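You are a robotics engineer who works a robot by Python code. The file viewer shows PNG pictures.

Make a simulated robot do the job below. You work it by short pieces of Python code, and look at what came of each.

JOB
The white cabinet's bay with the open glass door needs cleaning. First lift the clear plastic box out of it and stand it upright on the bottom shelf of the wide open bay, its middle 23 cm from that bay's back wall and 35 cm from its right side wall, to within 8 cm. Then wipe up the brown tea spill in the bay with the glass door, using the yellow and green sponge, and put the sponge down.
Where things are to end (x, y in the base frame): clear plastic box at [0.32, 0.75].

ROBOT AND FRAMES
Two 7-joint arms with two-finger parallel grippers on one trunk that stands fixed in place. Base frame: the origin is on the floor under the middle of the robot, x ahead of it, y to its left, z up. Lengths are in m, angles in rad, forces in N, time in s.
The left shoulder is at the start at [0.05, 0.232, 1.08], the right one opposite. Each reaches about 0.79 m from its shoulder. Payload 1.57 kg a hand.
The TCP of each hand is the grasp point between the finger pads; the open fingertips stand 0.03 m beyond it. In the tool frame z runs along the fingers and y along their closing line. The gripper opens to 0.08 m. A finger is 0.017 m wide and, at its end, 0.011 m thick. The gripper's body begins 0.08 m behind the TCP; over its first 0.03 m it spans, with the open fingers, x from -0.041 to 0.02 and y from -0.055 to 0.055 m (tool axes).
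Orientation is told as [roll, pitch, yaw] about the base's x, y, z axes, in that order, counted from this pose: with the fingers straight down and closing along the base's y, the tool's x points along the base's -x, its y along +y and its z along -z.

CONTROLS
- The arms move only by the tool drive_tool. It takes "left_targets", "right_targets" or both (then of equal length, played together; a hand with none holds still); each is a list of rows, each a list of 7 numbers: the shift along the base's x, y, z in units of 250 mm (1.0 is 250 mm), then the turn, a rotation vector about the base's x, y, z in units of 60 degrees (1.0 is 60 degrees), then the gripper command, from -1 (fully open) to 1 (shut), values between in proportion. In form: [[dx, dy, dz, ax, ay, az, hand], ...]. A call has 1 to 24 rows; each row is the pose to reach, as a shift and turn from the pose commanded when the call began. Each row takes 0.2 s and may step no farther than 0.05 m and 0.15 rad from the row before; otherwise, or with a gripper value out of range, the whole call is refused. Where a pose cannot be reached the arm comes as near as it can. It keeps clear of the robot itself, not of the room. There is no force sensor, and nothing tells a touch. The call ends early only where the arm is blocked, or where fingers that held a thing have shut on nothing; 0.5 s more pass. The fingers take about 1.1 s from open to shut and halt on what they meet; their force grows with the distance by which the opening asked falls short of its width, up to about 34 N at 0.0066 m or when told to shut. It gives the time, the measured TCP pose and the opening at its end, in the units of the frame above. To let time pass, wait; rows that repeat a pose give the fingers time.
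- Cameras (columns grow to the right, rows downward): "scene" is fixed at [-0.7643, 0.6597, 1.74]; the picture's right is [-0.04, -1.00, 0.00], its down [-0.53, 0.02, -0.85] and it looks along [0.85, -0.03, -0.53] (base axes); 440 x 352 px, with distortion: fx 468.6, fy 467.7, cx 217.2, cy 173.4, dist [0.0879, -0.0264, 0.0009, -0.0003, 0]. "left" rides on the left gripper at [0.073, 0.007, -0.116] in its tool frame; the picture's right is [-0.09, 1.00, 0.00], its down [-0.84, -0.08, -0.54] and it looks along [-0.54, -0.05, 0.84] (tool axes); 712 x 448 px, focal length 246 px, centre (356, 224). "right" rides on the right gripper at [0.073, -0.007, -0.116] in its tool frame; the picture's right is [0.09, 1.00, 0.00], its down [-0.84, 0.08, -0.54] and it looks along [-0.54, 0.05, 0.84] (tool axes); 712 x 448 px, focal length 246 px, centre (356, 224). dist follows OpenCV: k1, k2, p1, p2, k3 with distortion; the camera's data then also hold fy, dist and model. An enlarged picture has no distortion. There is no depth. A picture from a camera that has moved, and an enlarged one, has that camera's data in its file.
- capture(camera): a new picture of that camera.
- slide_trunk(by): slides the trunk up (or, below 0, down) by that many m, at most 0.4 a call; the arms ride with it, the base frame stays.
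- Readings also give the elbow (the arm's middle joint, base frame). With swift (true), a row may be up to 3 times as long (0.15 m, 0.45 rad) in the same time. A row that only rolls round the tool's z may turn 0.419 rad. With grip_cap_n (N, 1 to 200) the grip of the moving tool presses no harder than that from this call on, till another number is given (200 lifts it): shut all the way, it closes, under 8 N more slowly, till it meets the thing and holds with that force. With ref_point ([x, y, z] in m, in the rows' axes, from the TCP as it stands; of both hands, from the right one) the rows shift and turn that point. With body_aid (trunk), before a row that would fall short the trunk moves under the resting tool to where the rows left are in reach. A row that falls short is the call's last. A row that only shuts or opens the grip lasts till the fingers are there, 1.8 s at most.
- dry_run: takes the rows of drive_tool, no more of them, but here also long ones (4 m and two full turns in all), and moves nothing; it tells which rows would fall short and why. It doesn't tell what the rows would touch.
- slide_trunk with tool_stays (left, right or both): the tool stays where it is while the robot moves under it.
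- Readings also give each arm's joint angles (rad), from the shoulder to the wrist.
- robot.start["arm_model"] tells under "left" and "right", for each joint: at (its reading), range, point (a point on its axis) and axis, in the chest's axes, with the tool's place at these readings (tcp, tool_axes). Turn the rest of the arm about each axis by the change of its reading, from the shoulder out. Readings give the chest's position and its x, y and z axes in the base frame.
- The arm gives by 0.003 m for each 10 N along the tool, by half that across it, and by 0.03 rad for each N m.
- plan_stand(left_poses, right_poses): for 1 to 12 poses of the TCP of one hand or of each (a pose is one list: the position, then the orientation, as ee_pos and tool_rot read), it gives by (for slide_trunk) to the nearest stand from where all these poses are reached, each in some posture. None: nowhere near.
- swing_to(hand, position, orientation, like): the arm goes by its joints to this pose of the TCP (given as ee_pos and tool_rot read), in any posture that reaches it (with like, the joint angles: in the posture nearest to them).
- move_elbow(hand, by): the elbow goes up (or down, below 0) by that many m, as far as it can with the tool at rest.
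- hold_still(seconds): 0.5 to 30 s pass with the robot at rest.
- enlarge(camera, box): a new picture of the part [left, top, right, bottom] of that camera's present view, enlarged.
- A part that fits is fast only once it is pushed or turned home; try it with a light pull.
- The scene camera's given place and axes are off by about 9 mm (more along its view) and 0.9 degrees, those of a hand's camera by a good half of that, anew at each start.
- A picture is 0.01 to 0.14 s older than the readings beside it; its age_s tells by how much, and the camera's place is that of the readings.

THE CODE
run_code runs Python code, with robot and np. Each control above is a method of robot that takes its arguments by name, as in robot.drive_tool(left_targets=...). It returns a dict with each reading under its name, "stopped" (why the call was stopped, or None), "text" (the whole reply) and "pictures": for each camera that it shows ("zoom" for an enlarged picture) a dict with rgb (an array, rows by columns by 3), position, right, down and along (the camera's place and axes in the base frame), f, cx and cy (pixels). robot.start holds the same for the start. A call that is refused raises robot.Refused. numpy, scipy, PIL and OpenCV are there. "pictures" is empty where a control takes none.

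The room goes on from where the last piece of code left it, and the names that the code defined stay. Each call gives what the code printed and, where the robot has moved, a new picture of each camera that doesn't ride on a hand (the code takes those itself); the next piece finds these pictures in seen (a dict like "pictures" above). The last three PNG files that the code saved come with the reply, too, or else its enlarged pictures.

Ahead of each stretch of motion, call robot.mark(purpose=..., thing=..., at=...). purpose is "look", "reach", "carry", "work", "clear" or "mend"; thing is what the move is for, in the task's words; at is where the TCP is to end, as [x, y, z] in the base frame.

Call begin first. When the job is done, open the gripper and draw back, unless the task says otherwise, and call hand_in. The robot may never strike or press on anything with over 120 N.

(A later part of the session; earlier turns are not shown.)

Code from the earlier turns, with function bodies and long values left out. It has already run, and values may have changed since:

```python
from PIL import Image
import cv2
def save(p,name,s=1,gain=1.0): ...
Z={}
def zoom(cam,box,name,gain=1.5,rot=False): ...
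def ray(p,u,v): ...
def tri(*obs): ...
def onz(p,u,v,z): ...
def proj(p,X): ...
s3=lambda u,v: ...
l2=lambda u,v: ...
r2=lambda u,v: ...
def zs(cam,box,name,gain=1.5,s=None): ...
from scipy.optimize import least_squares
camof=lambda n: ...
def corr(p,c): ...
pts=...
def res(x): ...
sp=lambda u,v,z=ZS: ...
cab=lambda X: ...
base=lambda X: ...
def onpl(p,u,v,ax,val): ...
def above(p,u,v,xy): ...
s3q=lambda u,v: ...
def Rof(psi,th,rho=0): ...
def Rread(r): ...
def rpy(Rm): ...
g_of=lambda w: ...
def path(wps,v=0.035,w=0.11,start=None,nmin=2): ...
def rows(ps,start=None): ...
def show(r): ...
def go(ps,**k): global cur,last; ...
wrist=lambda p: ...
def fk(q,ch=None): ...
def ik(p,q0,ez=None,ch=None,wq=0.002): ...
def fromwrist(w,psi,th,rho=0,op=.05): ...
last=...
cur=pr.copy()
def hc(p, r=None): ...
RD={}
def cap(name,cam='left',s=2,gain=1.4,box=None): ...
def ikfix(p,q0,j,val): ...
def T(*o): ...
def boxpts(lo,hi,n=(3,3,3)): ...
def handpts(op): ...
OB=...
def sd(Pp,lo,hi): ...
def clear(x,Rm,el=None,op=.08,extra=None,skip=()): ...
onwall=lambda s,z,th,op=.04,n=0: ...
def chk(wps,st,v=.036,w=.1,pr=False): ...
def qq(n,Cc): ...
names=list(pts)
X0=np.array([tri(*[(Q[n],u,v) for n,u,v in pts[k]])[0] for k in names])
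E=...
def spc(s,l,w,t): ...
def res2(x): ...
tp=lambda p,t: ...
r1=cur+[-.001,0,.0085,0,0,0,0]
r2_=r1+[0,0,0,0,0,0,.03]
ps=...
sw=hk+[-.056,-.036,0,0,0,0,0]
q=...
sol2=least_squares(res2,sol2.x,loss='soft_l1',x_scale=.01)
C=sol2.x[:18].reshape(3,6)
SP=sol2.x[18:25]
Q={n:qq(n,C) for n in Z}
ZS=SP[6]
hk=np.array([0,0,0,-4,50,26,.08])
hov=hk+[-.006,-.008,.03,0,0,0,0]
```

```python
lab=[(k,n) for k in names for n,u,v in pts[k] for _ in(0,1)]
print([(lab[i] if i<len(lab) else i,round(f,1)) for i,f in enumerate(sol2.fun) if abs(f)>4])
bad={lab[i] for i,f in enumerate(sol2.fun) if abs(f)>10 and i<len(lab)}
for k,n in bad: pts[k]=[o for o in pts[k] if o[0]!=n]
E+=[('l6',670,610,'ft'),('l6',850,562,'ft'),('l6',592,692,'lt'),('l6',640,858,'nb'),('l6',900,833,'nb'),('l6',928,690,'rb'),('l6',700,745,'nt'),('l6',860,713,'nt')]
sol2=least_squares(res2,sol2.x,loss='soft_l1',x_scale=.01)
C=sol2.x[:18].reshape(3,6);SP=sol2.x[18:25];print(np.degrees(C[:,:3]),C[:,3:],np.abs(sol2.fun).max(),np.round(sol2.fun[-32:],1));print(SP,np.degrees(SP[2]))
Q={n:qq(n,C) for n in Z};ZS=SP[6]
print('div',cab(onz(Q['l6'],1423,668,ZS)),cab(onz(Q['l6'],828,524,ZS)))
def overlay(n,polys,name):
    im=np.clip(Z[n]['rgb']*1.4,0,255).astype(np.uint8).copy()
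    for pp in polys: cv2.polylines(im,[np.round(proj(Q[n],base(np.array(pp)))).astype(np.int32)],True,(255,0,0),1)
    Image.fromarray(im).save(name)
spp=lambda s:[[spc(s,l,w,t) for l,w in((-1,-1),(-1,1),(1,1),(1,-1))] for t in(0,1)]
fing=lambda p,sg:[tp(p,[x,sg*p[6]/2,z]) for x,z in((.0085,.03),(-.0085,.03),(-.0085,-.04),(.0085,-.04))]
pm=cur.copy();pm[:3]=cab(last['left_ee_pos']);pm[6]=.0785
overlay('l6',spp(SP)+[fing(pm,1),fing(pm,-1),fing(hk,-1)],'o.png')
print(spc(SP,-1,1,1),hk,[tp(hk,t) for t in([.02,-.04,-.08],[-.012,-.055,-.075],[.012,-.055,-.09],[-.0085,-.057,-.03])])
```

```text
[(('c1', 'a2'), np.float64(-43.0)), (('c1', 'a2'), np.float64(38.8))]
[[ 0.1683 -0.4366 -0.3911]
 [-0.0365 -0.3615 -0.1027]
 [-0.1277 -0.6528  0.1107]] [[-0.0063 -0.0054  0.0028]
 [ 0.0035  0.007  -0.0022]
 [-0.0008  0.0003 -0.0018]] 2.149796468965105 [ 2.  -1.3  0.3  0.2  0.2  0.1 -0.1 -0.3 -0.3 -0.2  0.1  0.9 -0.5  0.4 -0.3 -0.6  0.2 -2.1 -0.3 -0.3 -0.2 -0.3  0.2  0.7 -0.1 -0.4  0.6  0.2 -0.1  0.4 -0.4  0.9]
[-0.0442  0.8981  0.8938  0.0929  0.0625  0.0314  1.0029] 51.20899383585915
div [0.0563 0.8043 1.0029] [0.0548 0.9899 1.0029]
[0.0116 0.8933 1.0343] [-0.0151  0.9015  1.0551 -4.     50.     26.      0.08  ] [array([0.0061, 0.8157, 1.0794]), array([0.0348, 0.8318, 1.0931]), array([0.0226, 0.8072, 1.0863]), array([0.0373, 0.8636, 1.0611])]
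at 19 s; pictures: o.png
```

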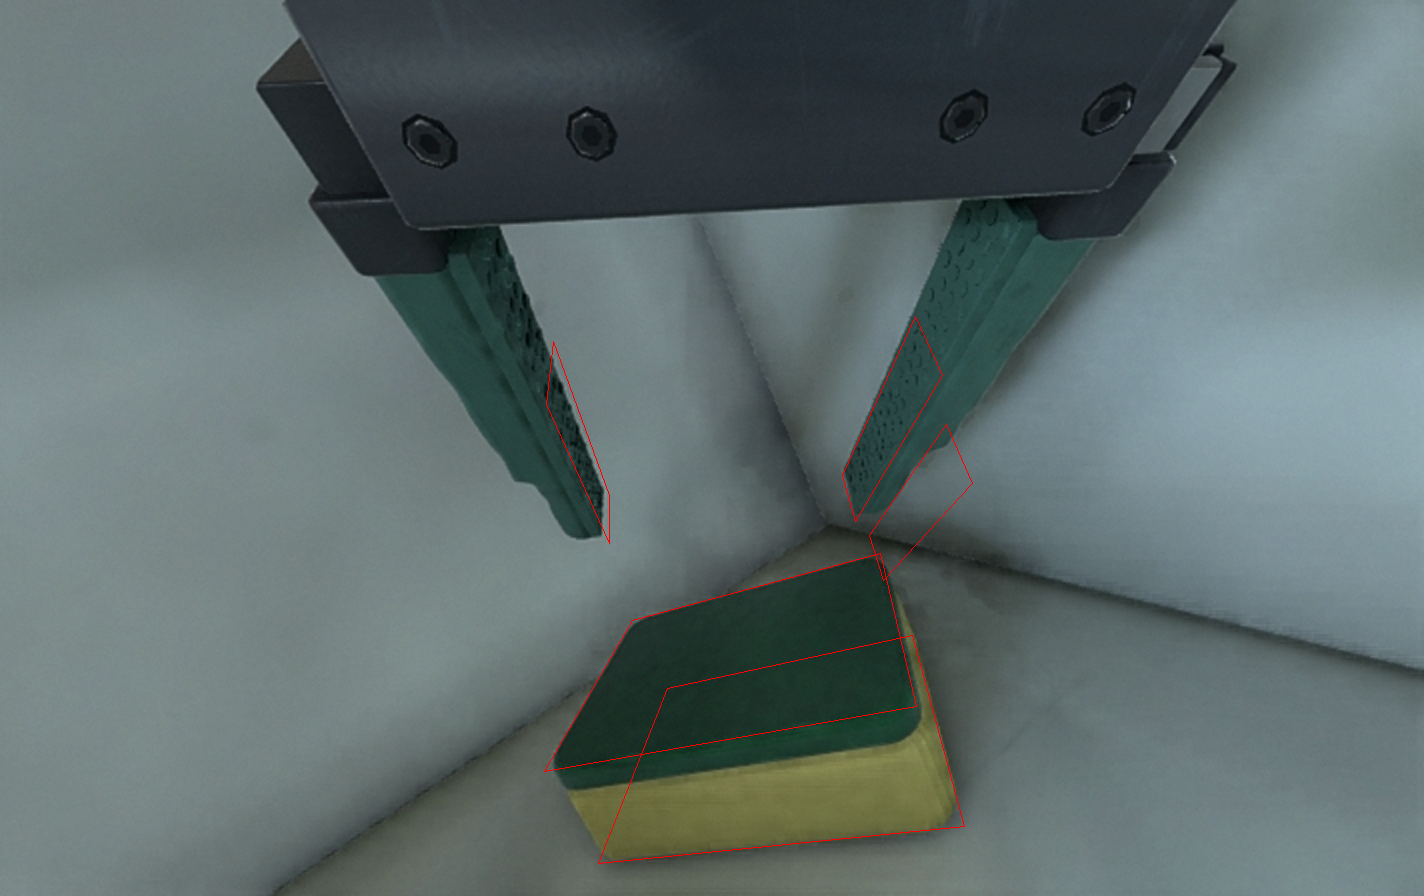

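```python
hk2=hk+[0.0005,.002,-.0015,0,0,0,0]
sw=hk2+[-.058,-.036,0,4,0,0,0]
ps=path([hk2+[0,0,.012,0,0,0,0],hk2+[-.004,0,0,0,0,0,0],sw],v=.012)
print(np.array([tp(p,[.0085,-.04,.03]) for p in ps]))
robot.mark(purpose='work',thing='yellow and green sponge',at=list(map(float,base(sw[:3]))))
go(ps)
cap('s7','scene',3,box=[140,80,270,184]);cap('l7')
```

```text
[[ 0.0137  0.9006  1.0436]
 [ 0.0168  0.9053  1.0367]
 [ 0.018   0.908   1.0265]
 [ 0.0152  0.908   1.0162]
 [ 0.0054  0.9056  1.0151]
 [-0.0039  0.9004  1.0151]
 [-0.0127  0.8945  1.0151]
 [-0.0213  0.8884  1.0151]
 [-0.0298  0.8822  1.0151]
 [-0.0369  0.8769  1.0151]
 [-0.0404  0.8743  1.0151]]
stopped None t 21.8 tcp [-0.072   0.8661  1.0534] cmd [-0.0726  0.8675  1.0536 -0.     50.     26.      0.08  ] rot err [ 0.1862  0.0964 -0.2953]
open 0.0785 q [1.84, 1.178, -1.58, 1.059, 0.997, -1.134, 0.255] elbow [-0.2261  0.4755  1.1168] wrist [-0.0726  0.7048  1.1879] chest [-0.0008, 0.0005, 1.0818]
at 22 s; pictures: scene, s7.png, l7.png
```

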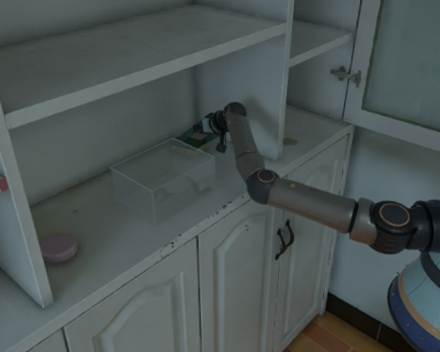

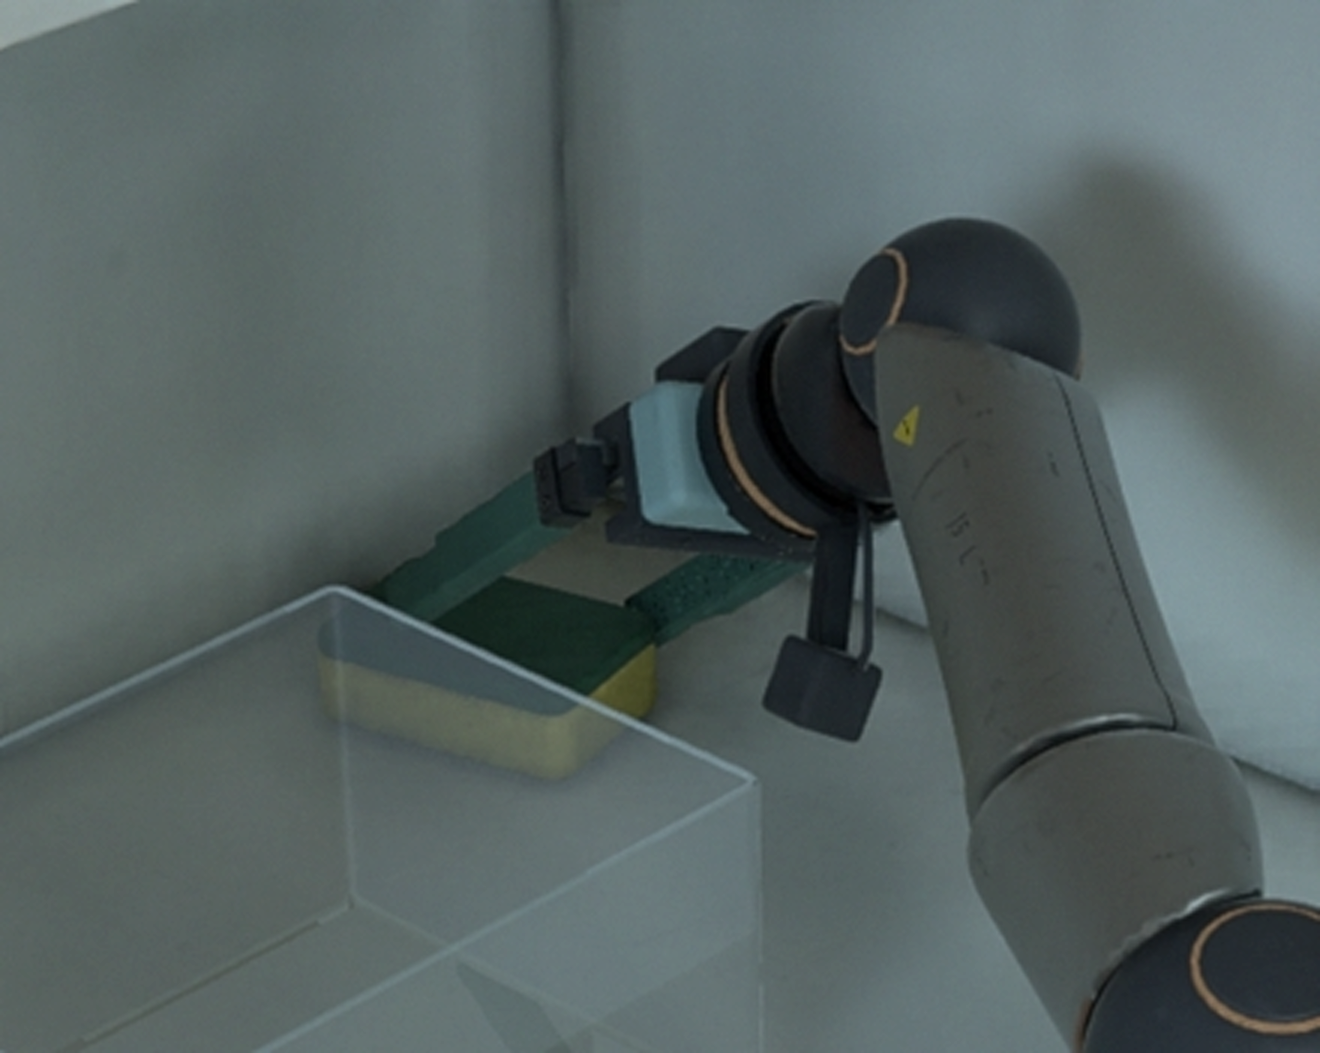

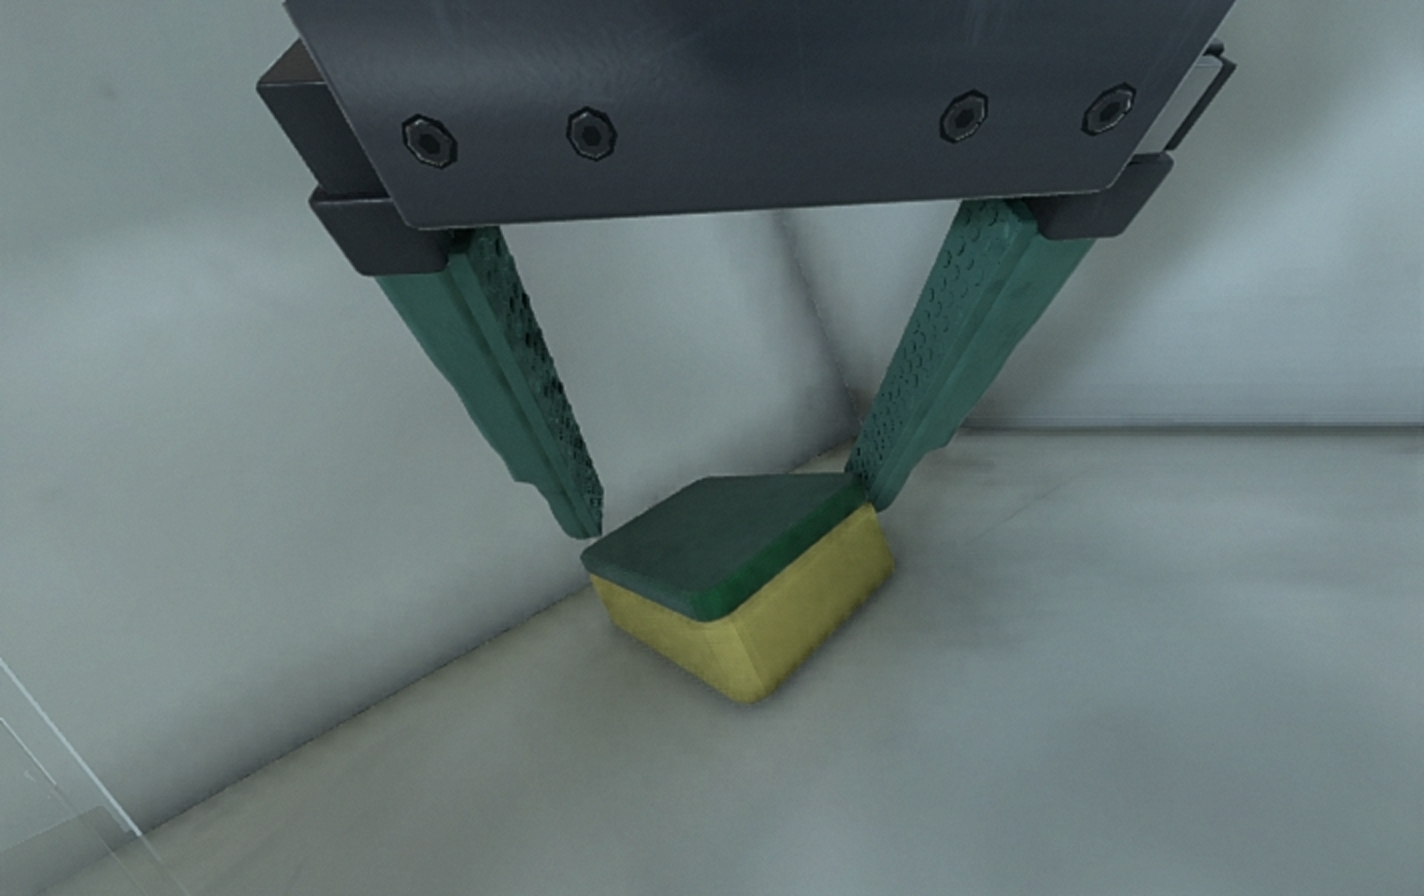

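```python
def edger(s,E):
    r=[]
    for n,u,v,k in E:
        t=1 if k[1]=='t' else 0
        e={'n':((-1,-1),(1,-1)),'f':((-1,1),(1,1)),'l':((1,-1),(1,1)),'r':((-1,-1),(-1,1))}[k[0]]
        p=proj(Q[n],base([spc(s,*c,t) for c in e]));d=p[1]-p[0];d/=np.linalg.norm(d);w=np.array([u,v])-p[0]
        r.append((d[0]*w[1]-d[1]*w[0])/(2 if n[0]=='l' else 5))
    return np.array(r)
E7=[('l7',720,477,'ft'),('l7',835,473,'ft'),('l7',640,516,'lt'),('l7',625,636,'nb'),('l7',725,696,'nb'),('l7',785,680,'rb'),('l7',880,590,'rb'),('l7',690,592,'nt'),('s7',350,728,'nb'),('s7',530,776,'nb'),('s7',510,577,'ft'),('s7',620,603,'ft'),('s7',615,743,'rb')]
f=least_squares(lambda x:edger(np.r_[x,SP[3:]],E7),[-.086,.89,.4]);S2=np.r_[f.x,SP[3:]];print(S2,np.degrees(S2[2]),np.round(f.fun,1))
overlay('l7',spp(S2),'o.png')
psi=np.degrees(S2[2]);ul=np.array([-np.sin(S2[2]),np.cos(S2[2])]);uw=np.array([np.cos(S2[2]),np.sin(S2[2])])
for th in(38,42,46):
    sg=np.array([0,0,0,psi,th,0,.08]);sg[:3]=np.r_[S2[:2]+.002*ul,ZS+.009]-tp(sg,[.0085,0,.028])
    q,e=ik(sg,np.array(last['left_joint angles']));print(sg,np.round(q,2),round(e,4),clear(base(sg[:3]),Rof(*sg[3:6]),fk(q)[2][3])[:4],robot.dry_run(left_targets=rows([sg]))['text'])
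```

```text
[-0.0819  0.8966  0.2585  0.0929  0.0625  0.0314  1.0029] 14.813273367202862 [-0.2 -0.8  1.5 -0.9 -0.7 -1.7  1.4  1.5  0.5  0.3  0.4  0.6  0.8]
[-0.0797  0.8883  1.0392 14.8133 38.      0.      0.08  ] [ 1.83  0.7  -1.51  0.15  1.07 -1.21  0.5 ] 0.0021 [(0.009, 'fing', 'counter'), (0.059, 'body', 'div'), (0.06, 'fing', 'back'), (0.064, 'motor', 'div')] every row is in reach
[-0.0792  0.8865  1.0384 14.8133 42.      0.      0.08  ] [ 1.81  0.88 -1.55  0.54  1.   -1.23  0.71] 0.0 [(0.009, 'fing', 'counter'), (0.055, 'cam', 'counter'), (0.057, 'body', 'div'), (0.061, 'fing', 'back')] every row is in reach
[-0.0788  0.8847  1.0374 14.8133 46.      0.      0.08  ] [ 1.79  0.97 -1.56  0.72  0.93 -1.22  0.83] 0.0 [(0.009, 'fing', 'counter'), (0.045, 'cam', 'counter'), (0.056, 'body', 'div'), (0.059, 'motor', 'div')] every row is in reach
at 22 s; pictures: scene, o.png
```

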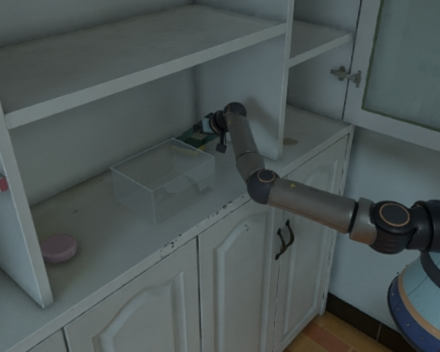

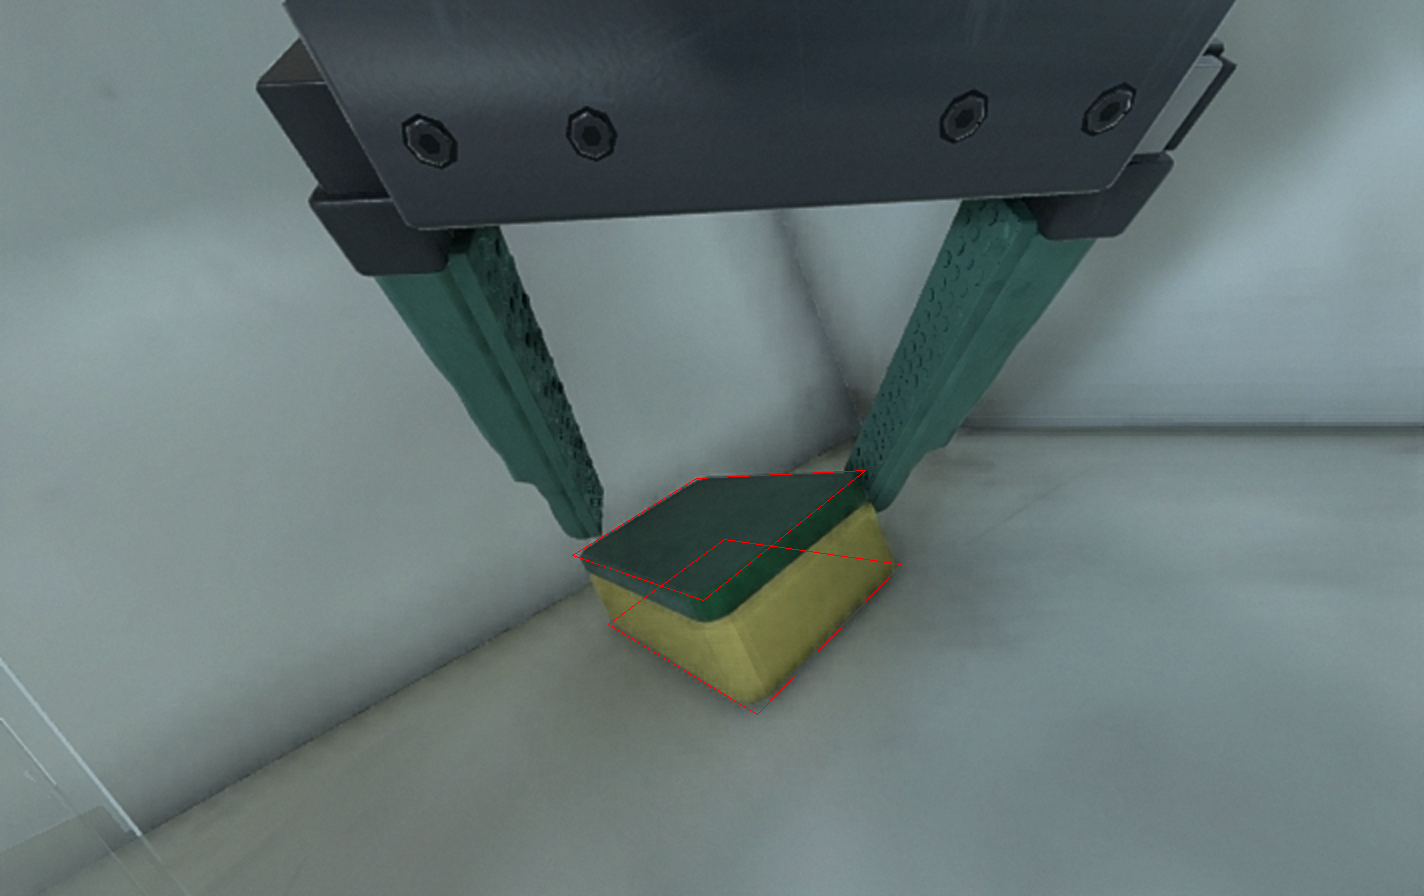

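```python
sg=np.array([0,0,0,psi,45,0,.08]);sg[:3]=np.r_[S2[:2]+.004*ul,ZS+.0105]-tp(sg,[.0085,0,.028])
m1=np.array([0,0,0,8,49,20,.08]);m1[:3]=spc(S2,-.5,1.2,.5)-tp(m1,[.0085,-.04,.028])
m2=np.array([0,0,0,13,47,11,.08]);m2[:3]=spc(S2,-.2,1.26,.42)-tp(m2,[.0085,-.04,.028])
ps=path([m1,m2,sg],v=.015,w=.09)
def spclear(p,s):
    pp=np.array([tp(p,t) for t in np.vstack([boxpts([-.0085,k*.0392,-.03],[.0085,k*.05,.028],(3,2,20)) for k in(1,-1)])])
    u=np.array([-np.sin(s[2]),np.cos(s[2])]);w=np.array([u[1],-u[0]]);loc=np.c_[(pp[:,:2]-s[:2])@u,(pp[:,:2]-s[:2])@w,pp[:,2]-s[6]]
    d=sd(loc,[-s[3]/2,-s[4]/2,0],[s[3]/2,s[4]/2,s[5]]);return d[:120].min(),d[120:].min()
cl=np.array([spclear(p,S2) for p in ps]);print(np.c_[ps,cl])
if cl.min()>0.0015:
    robot.mark(purpose='reach',thing='yellow and green sponge',at=list(map(float,base(sg[:3]))))
    g=sg.copy();g[6]=0
    go(ps);cap('l8a')
    if not last['stopped']: go([g],grip_cap_n=24)
    cap('s8','scene',3,box=[140,80,270,184]);cap('l8')
```

```text
[[-0.0726  0.868   1.0536  1.527  49.898  25.2036  0.08    0.0082 -0.0005]
 [-0.0728  0.8694  1.0536  4.3584 49.609  23.371   0.08    0.0071  0.0006]
 [-0.073   0.8714  1.0534  7.3326 49.1376 20.7435  0.08    0.0059  0.0028]
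 [-0.0736  0.8741  1.0523  9.8022 48.5042 17.6476  0.08    0.0048  0.0048]
 [-0.0749  0.8772  1.0494 11.8152 47.6935 14.1701  0.08    0.0048  0.006 ]
 [-0.0762  0.8805  1.0463 13.2163 46.8372 10.1864  0.08    0.0053  0.0069]
 [-0.0776  0.8835  1.0432 14.1822 46.018   5.8523  0.08    0.0058  0.0076]
 [-0.0788  0.8859  1.0406 14.6964 45.3427  2.0194  0.08    0.0073  0.0079]
 [-0.0794  0.8871  1.0392 14.8133 45.      0.      0.08    0.008   0.008 ]]
at 22 s; pictures: none, as the robot has not moved
```

```python
ps[:3,0]+=[.0015,.002,.001]
robot.mark(purpose='reach',thing='yellow and green sponge',at=list(map(float,base(sg[:3]))))
g=sg.copy();g[6]=0
go(np.vstack([ps,g]),grip_cap_n=24)
cap('s8','scene',3,box=[140,80,270,184]);cap('l8');cap('r8','right',2,box=[610,300,712,364])
```

```text
stopped None t 27.1 tcp [-0.0785  0.8854  1.0429] cmd [-0.0794  0.8871  1.0392 14.8133 45.      0.      0.    ] rot err [ 0.2859 -0.0501 -0.2329]
open 0.0216 q [1.784, 0.944, -1.504, 0.677, 0.916, -1.237, 0.789] elbow [-0.1589  0.4904  1.1252] wrist [-0.0412  0.741   1.1907] chest [-0.0001, -0.0009, 1.081]
at 27 s; pictures: scene, s8.png, l8.png, r8.png
```

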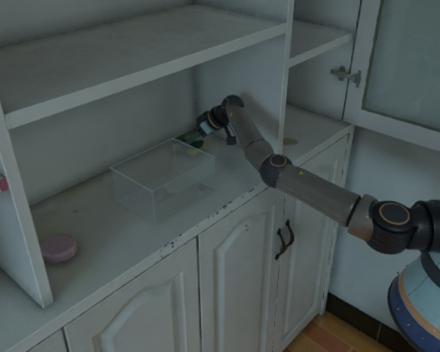

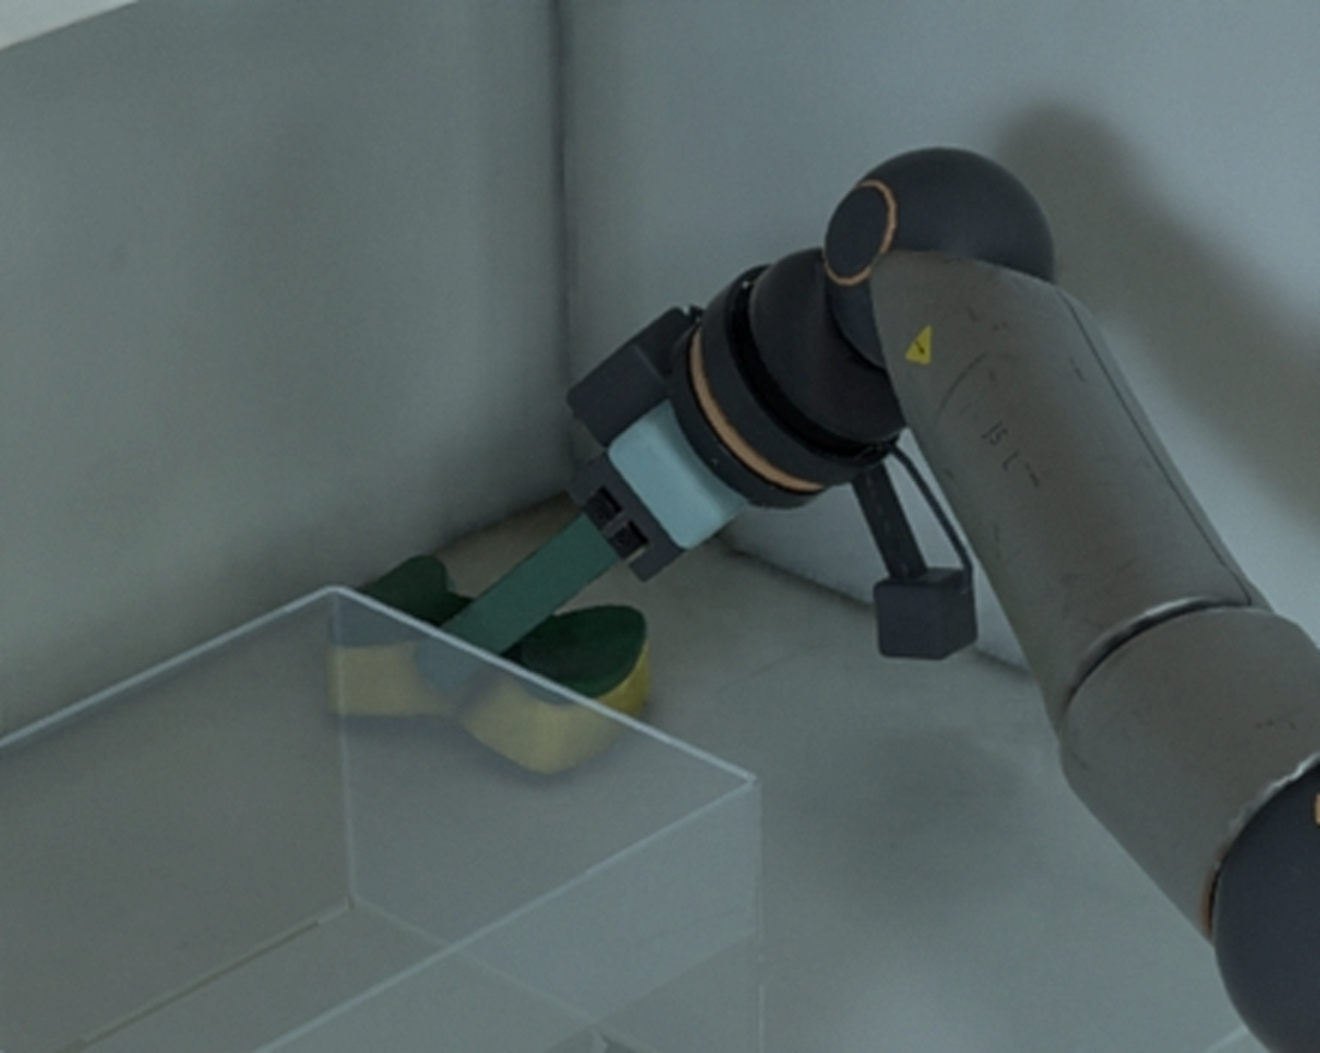

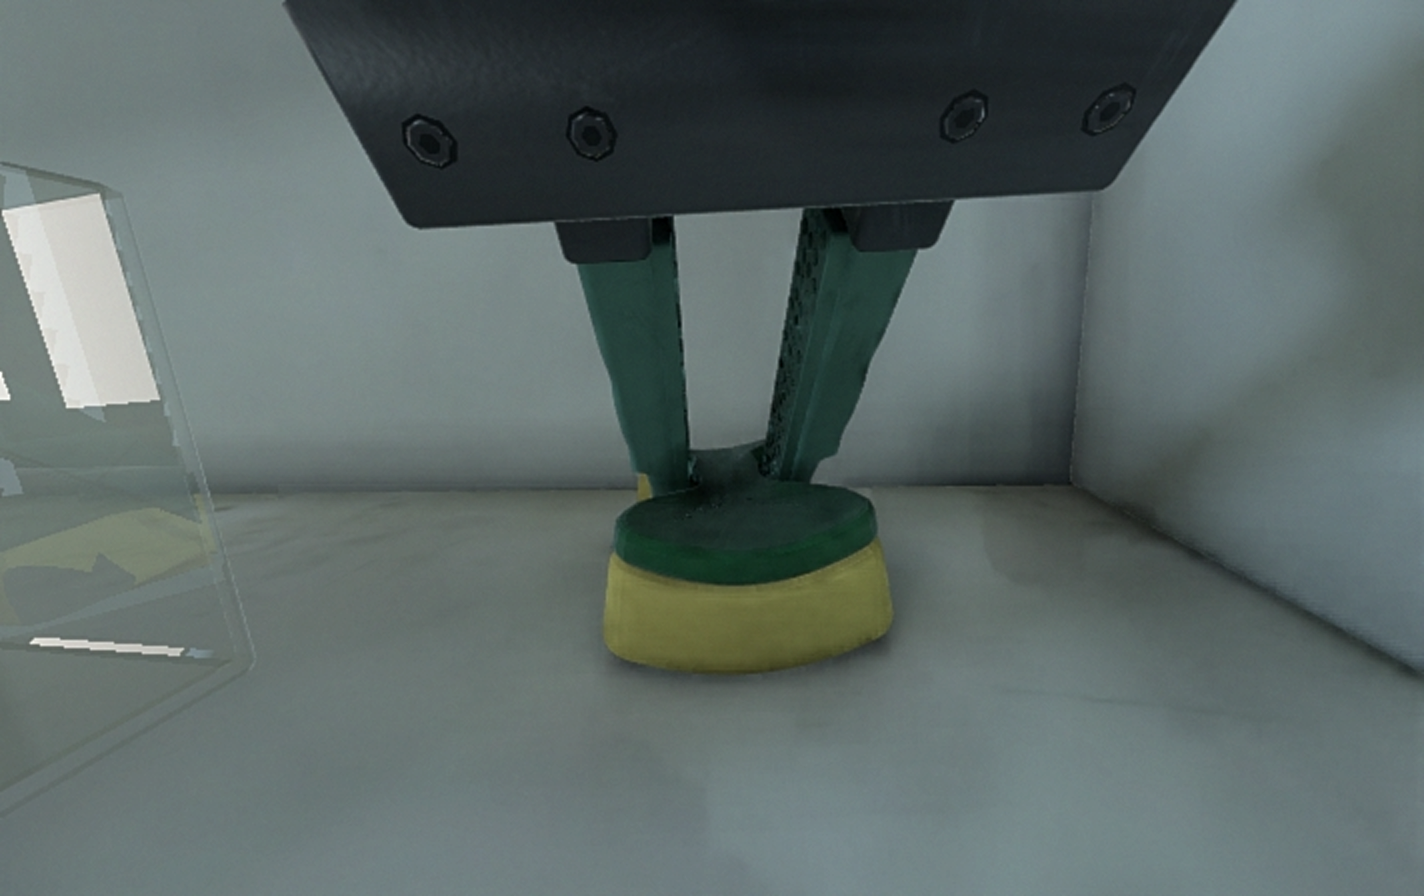

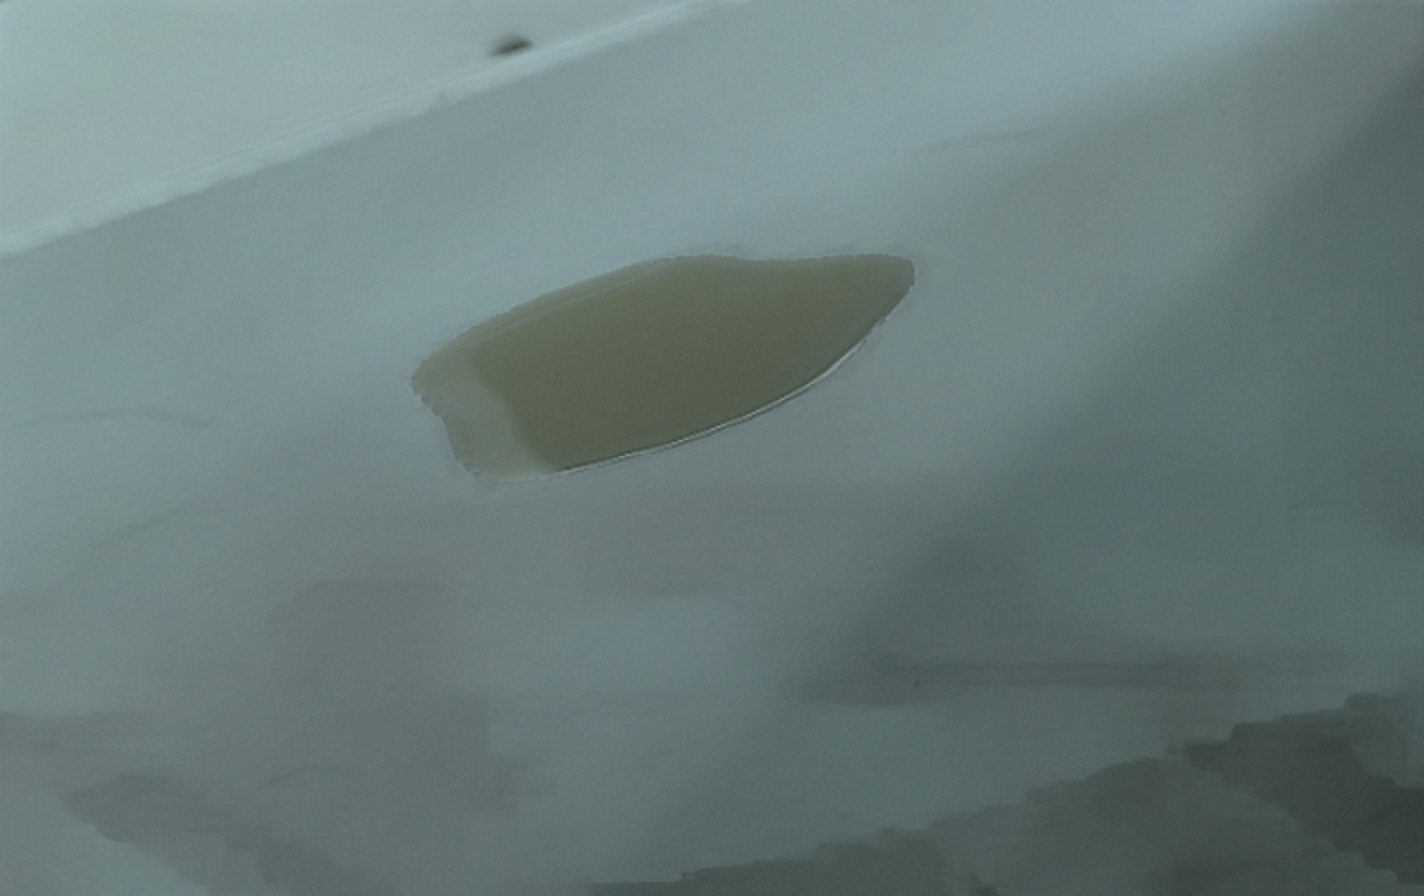

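```python
g=cur.copy();g[6]=.043
go([g])
cap('s9','scene',3,box=[140,80,270,184]);cap('l9')
spill=np.array([cab(onz(Q['r8'],u,v,ZS)) for u,v in[(412,380),(480,322),(660,257),(750,260),(880,254),(914,270),(830,368),(700,436),(550,473),(475,475)]]);print(spill)
print([cab(onz(Q['s5z'],u,v,ZS)) for u,v in[(738,497),(670,572),(440,590),(400,442),(495,420)]])
```

```text
stopped None t 27.7 tcp [-0.079   0.8866  1.0397] cmd [-0.0794  0.8871  1.0392 14.8133 45.      0.      0.043 ] rot err [ 0.1388  0.2867 -0.2686]
open 0.0444 q [1.78, 0.941, -1.506, 0.672, 0.916, -1.236, 0.785] elbow [-0.1594  0.4914  1.1236] wrist [-0.041   0.7425  1.1877] chest [0.0001, -0.0007, 1.081]
[[0.2167 0.673  1.0029]
 [0.207  0.6628 1.0029]
 [0.185  0.661  1.0029]
 [0.1752 0.67   1.0029]
 [0.1607 0.68   1.0029]
 [0.1573 0.6876 1.0029]
 [0.1688 0.7084 1.0029]
 [0.1854 0.7167 1.0029]
 [0.204  0.7137 1.0029]
 [0.2128 0.7072 1.0029]]
[array([0.2131, 0.6639, 1.0029]), array([0.186 , 0.6579, 1.0029]), array([0.1581, 0.6802, 1.0029]), array([0.1935, 0.7128, 1.0029]), array([0.2093, 0.7062, 1.0029])]
at 28 s; pictures: scene, s9.png, l9.png
```

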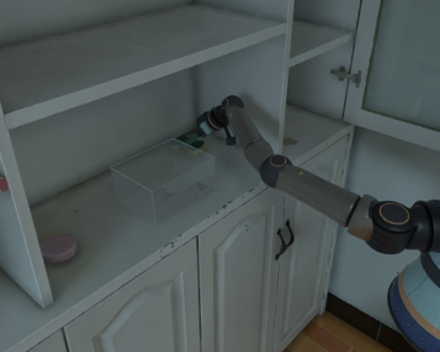

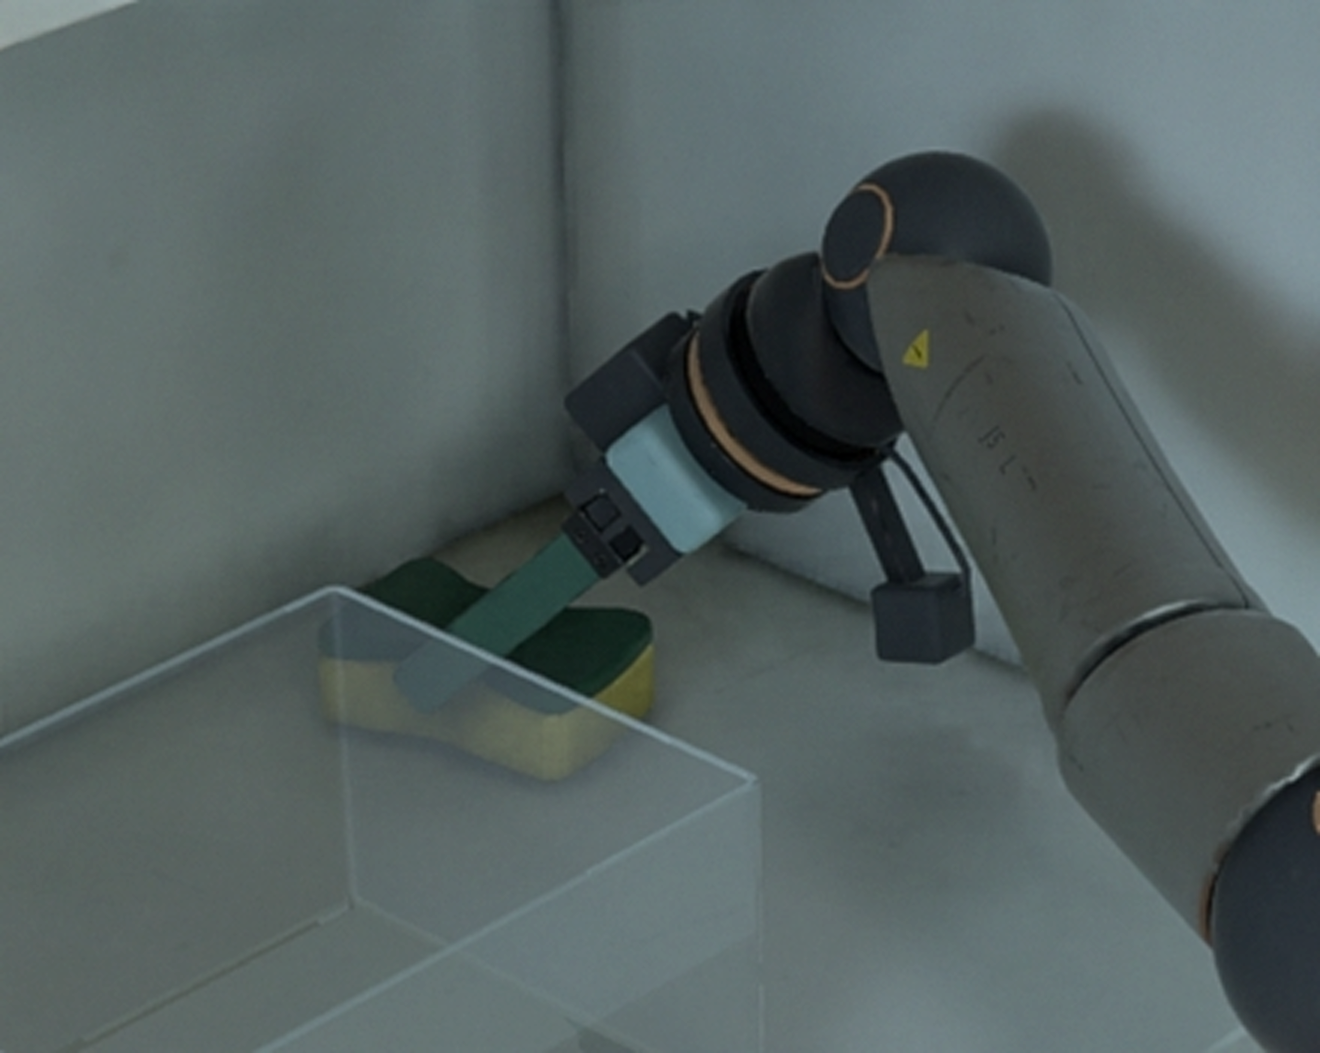

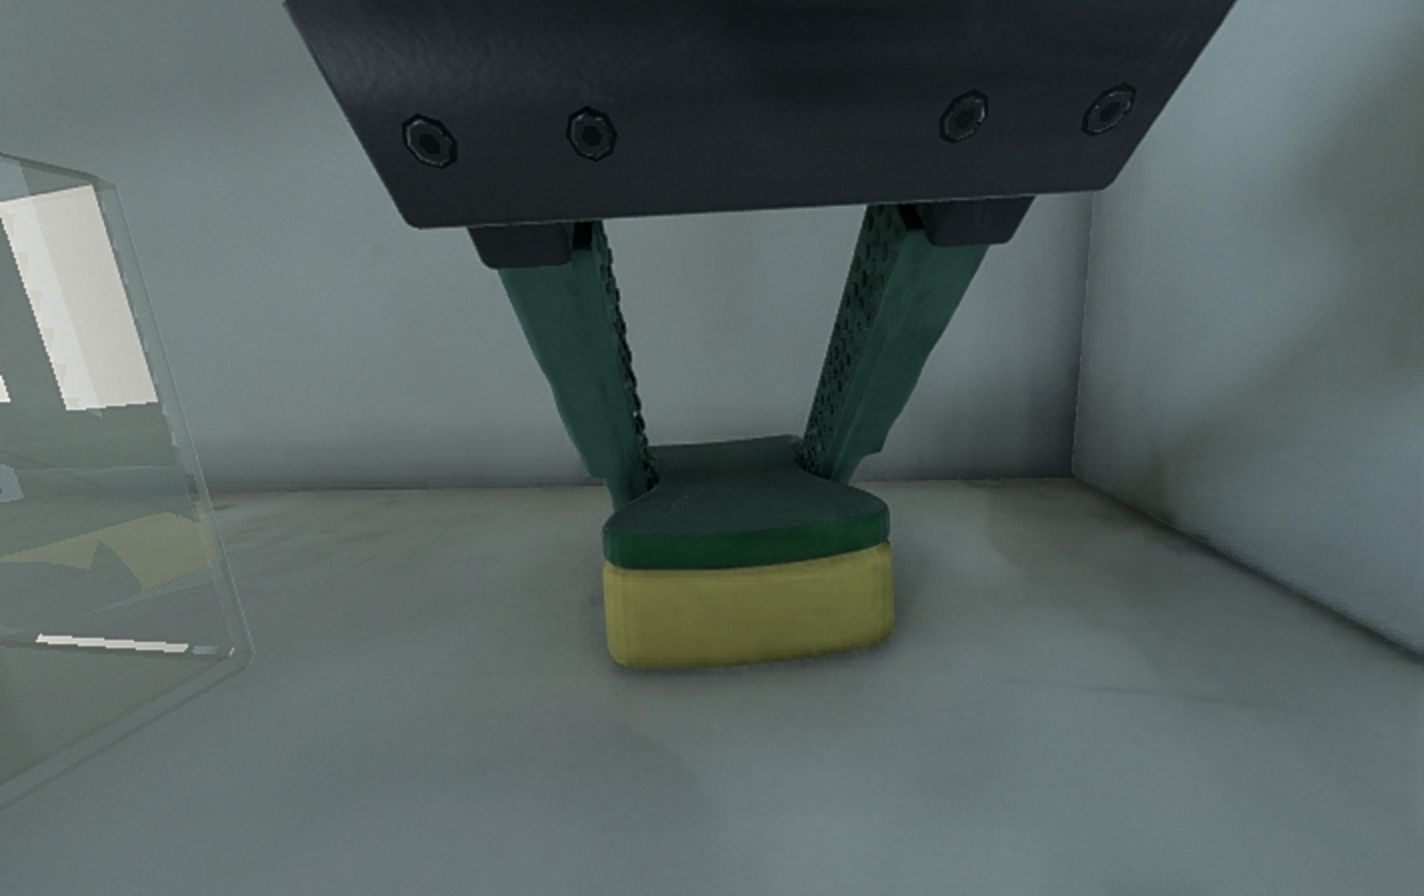

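```python
op=.043;ZW=1.0395
hs=(base(np.array([spc(S2,l,w,t) for l in np.linspace(-1,1,5) for w in(-1,0,1) for t in(0,1)]))-base(cur[:3]))@Rof(*cur[3:6])
w0=[.15,.677,ZW+.014,-6,45,0,op]
ps=path([[-.078,.865,1.066,12,45,0,op],[-.06,.70,1.085,-6,45,0,op],[-.02,.575,1.085,-24,46,0,op],[.065,.53,1.08,-30,47,0,op],[.14,.575,1.075,-20,46,0,op],w0],v=.036)
q=np.array(last['left_joint angles']);mn=1
for p in ps:
    q,e=ik(p,q);c=clear(base(p[:3]),Rof(*p[3:6]),fk(q)[2][3],op,hs,[('held','counter'),('fing','counter')]);print(p[:5],np.round(q,2),round(e,4),c[:2])
print(robot.dry_run(left_targets=rows(list(ps)+[[.15,.677,ZW-.003,-6,45,0,op],[.28,.677,ZW-.003,-6,45,0,op]]))['text'])
```

```text
[-0.079   0.8796  1.0512 13.8278 45.    ] [ 1.8   0.97 -1.5   0.73  0.92 -1.27  0.78] 0.0 [(0.044, 'held', 'back'), (0.058, 'body', 'div')]
[-0.0775  0.8581  1.0681 11.18   45.    ] [ 1.84  1.06 -1.49  0.92  0.92 -1.35  0.8 ] 0.0 [(0.06, 'body', 'div'), (0.066, 'motor', 'div')]
[-0.0748  0.8249  1.0753  7.554  45.    ] [ 1.86  1.18 -1.48  1.17  0.93 -1.42  0.84] 0.0 [(0.062, 'body', 'div'), (0.072, 'motor', 'div')]
[-0.0717  0.7913  1.08    4.0751 45.    ] [ 1.88  1.27 -1.47  1.38  0.96 -1.48  0.86] 0.0 [(0.064, 'body', 'div'), (0.072, 'body', 'boxR')]
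[-0.068   0.7576  1.083   0.556  45.    ] [ 1.89  1.35 -1.45  1.56  0.99 -1.53  0.88] 0.0 [(0.066, 'body', 'div'), (0.072, 'body', 'boxR')]
[-0.0637  0.7238  1.0846 -3.1528 45.    ] [ 1.91  1.42 -1.44  1.71  1.03 -1.57  0.9 ] 0.0 [(0.064, 'body', 'div'), (0.073, 'body', 'boxF')]
[-0.0583  0.6902  1.085  -7.258  45.0101] [ 1.92  1.48 -1.42  1.86  1.08 -1.6   0.9 ] 0.0 [(0.061, 'body', 'div'), (0.074, 'held', 'div')]
[ -0.0515   0.6568   1.085  -11.903   45.1592] [ 1.94  1.54 -1.4   1.99  1.14 -1.61  0.9 ] 0.0 [(0.06, 'body', 'div'), (0.063, 'held', 'div')]
[ -0.0426   0.624    1.085  -16.7737  45.4265] [ 1.96  1.58 -1.38  2.1   1.2  -1.62  0.9 ] 0.0 [(0.05, 'held', 'div'), (0.057, 'fing', 'div')]
[ -0.0303   0.5922   1.085  -21.5303  45.7723] [ 1.98  1.6  -1.36  2.21  1.26 -1.62  0.92] 0.0 [(0.034, 'held', 'div'), (0.052, 'fing', 'div')]
[ -0.0105   0.5648   1.0848 -25.3801  46.1726] [ 1.99  1.57 -1.35  2.28  1.3  -1.63  0.96] 0.0 [(0.034, 'held', 'div'), (0.064, 'fing', 'div')]
[  0.0173   0.5453   1.0832 -27.9877  46.6022] [ 1.99  1.5  -1.36  2.32  1.3  -1.63  1.04] 0.0 [(0.04, 'held', 'div'), (0.07, 'fing', 'div')]
[  0.0486   0.5323   1.0811 -29.697   46.9361] [ 1.97  1.39 -1.37  2.33  1.27 -1.64  1.12] 0.0 [(0.038, 'held', 'div'), (0.065, 'fing', 'div')]
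[  0.0822   0.5328   1.0791 -29.2966  46.9244] [ 1.95  1.26 -1.4   2.27  1.22 -1.65  1.2 ] 0.0 [(0.037, 'held', 'div'), (0.062, 'fing', 'div')]
[  0.113    0.547    1.0777 -25.9329  46.5717] [ 1.93  1.13 -1.44  2.16  1.16 -1.67  1.27] 0.0 [(0.037, 'held', 'div'), (0.05, 'fing', 'div')]
[  0.1378   0.5698   1.0756 -20.9936  46.0876] [ 1.91  1.02 -1.47  2.02  1.1  -1.68  1.31] 0.0 [(0.045, 'fing', 'div'), (0.046, 'held', 'div')]
[  0.1453   0.6024   1.0703 -15.5662  45.6438] [ 1.89  0.97 -1.5   1.88  1.05 -1.68  1.32] 0.0 [(0.037, 'fing', 'div'), (0.04, 'held', 'div')]
[  0.1487   0.6355   1.0631 -11.0677  45.321 ] [ 1.86  0.93 -1.53  1.74  1.01 -1.65  1.31] 0.0 [(0.018, 'body', 'div'), (0.033, 'fing', 'div')]
[ 0.1499  0.6632  1.0567 -7.6458 45.0995] [ 1.85  0.89 -1.55  1.63  0.99 -1.62  1.3 ] 0.0 [(0.011, 'body', 'div'), (0.027, 'motor', 'div')]
[ 0.15    0.677   1.0535 -6.     45.    ] [ 1.84  0.87 -1.55  1.56  0.97 -1.6   1.29] 0.0 [(0.009, 'body', 'div'), (0.024, 'motor', 'div')]
every row is in reach
at 28 s; pictures: scene
```

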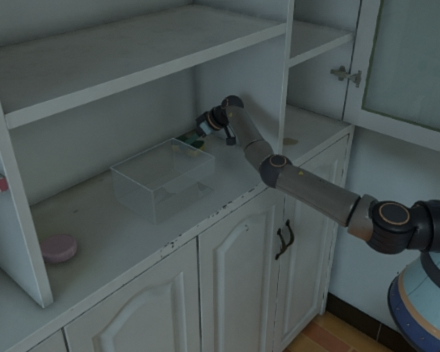

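```python
w0=[.157,.677,ZW+.014,-6,45,0,op]
ps=path([[-.078,.865,1.066,12,45,0,op],[-.06,.70,1.085,-6,45,0,op],[-.022,.572,1.085,-24,46,0,op],[.065,.528,1.08,-30,47,0,op],[.145,.575,1.075,-20,46,0,op],w0],v=.036)
robot.mark(purpose='carry',thing='yellow and green sponge',at=list(map(float,base(w0[:3]))))
go(ps)
cap('s10','scene',3,box=[245,95,345,175]);cap('l10');cap('r10','right',2,box=[590,290,712,367])
```

```text
stopped None t 32.1 tcp [0.1587 0.677  1.054 ] cmd [ 0.157   0.677   1.0535 -6.     45.      0.      0.043 ] rot err [ 0.0133 -0.205  -0.1269]
open 0.0442 q [1.88, 0.846, -1.614, 1.539, 1.004, -1.58, 1.307] elbow [-0.1317  0.4867  1.1425] wrist [0.1423 0.5293 1.2024] chest [-0.0006, -0.0008, 1.0801]
at 32 s; pictures: scene, s10.png, l10.png, r10.png
```

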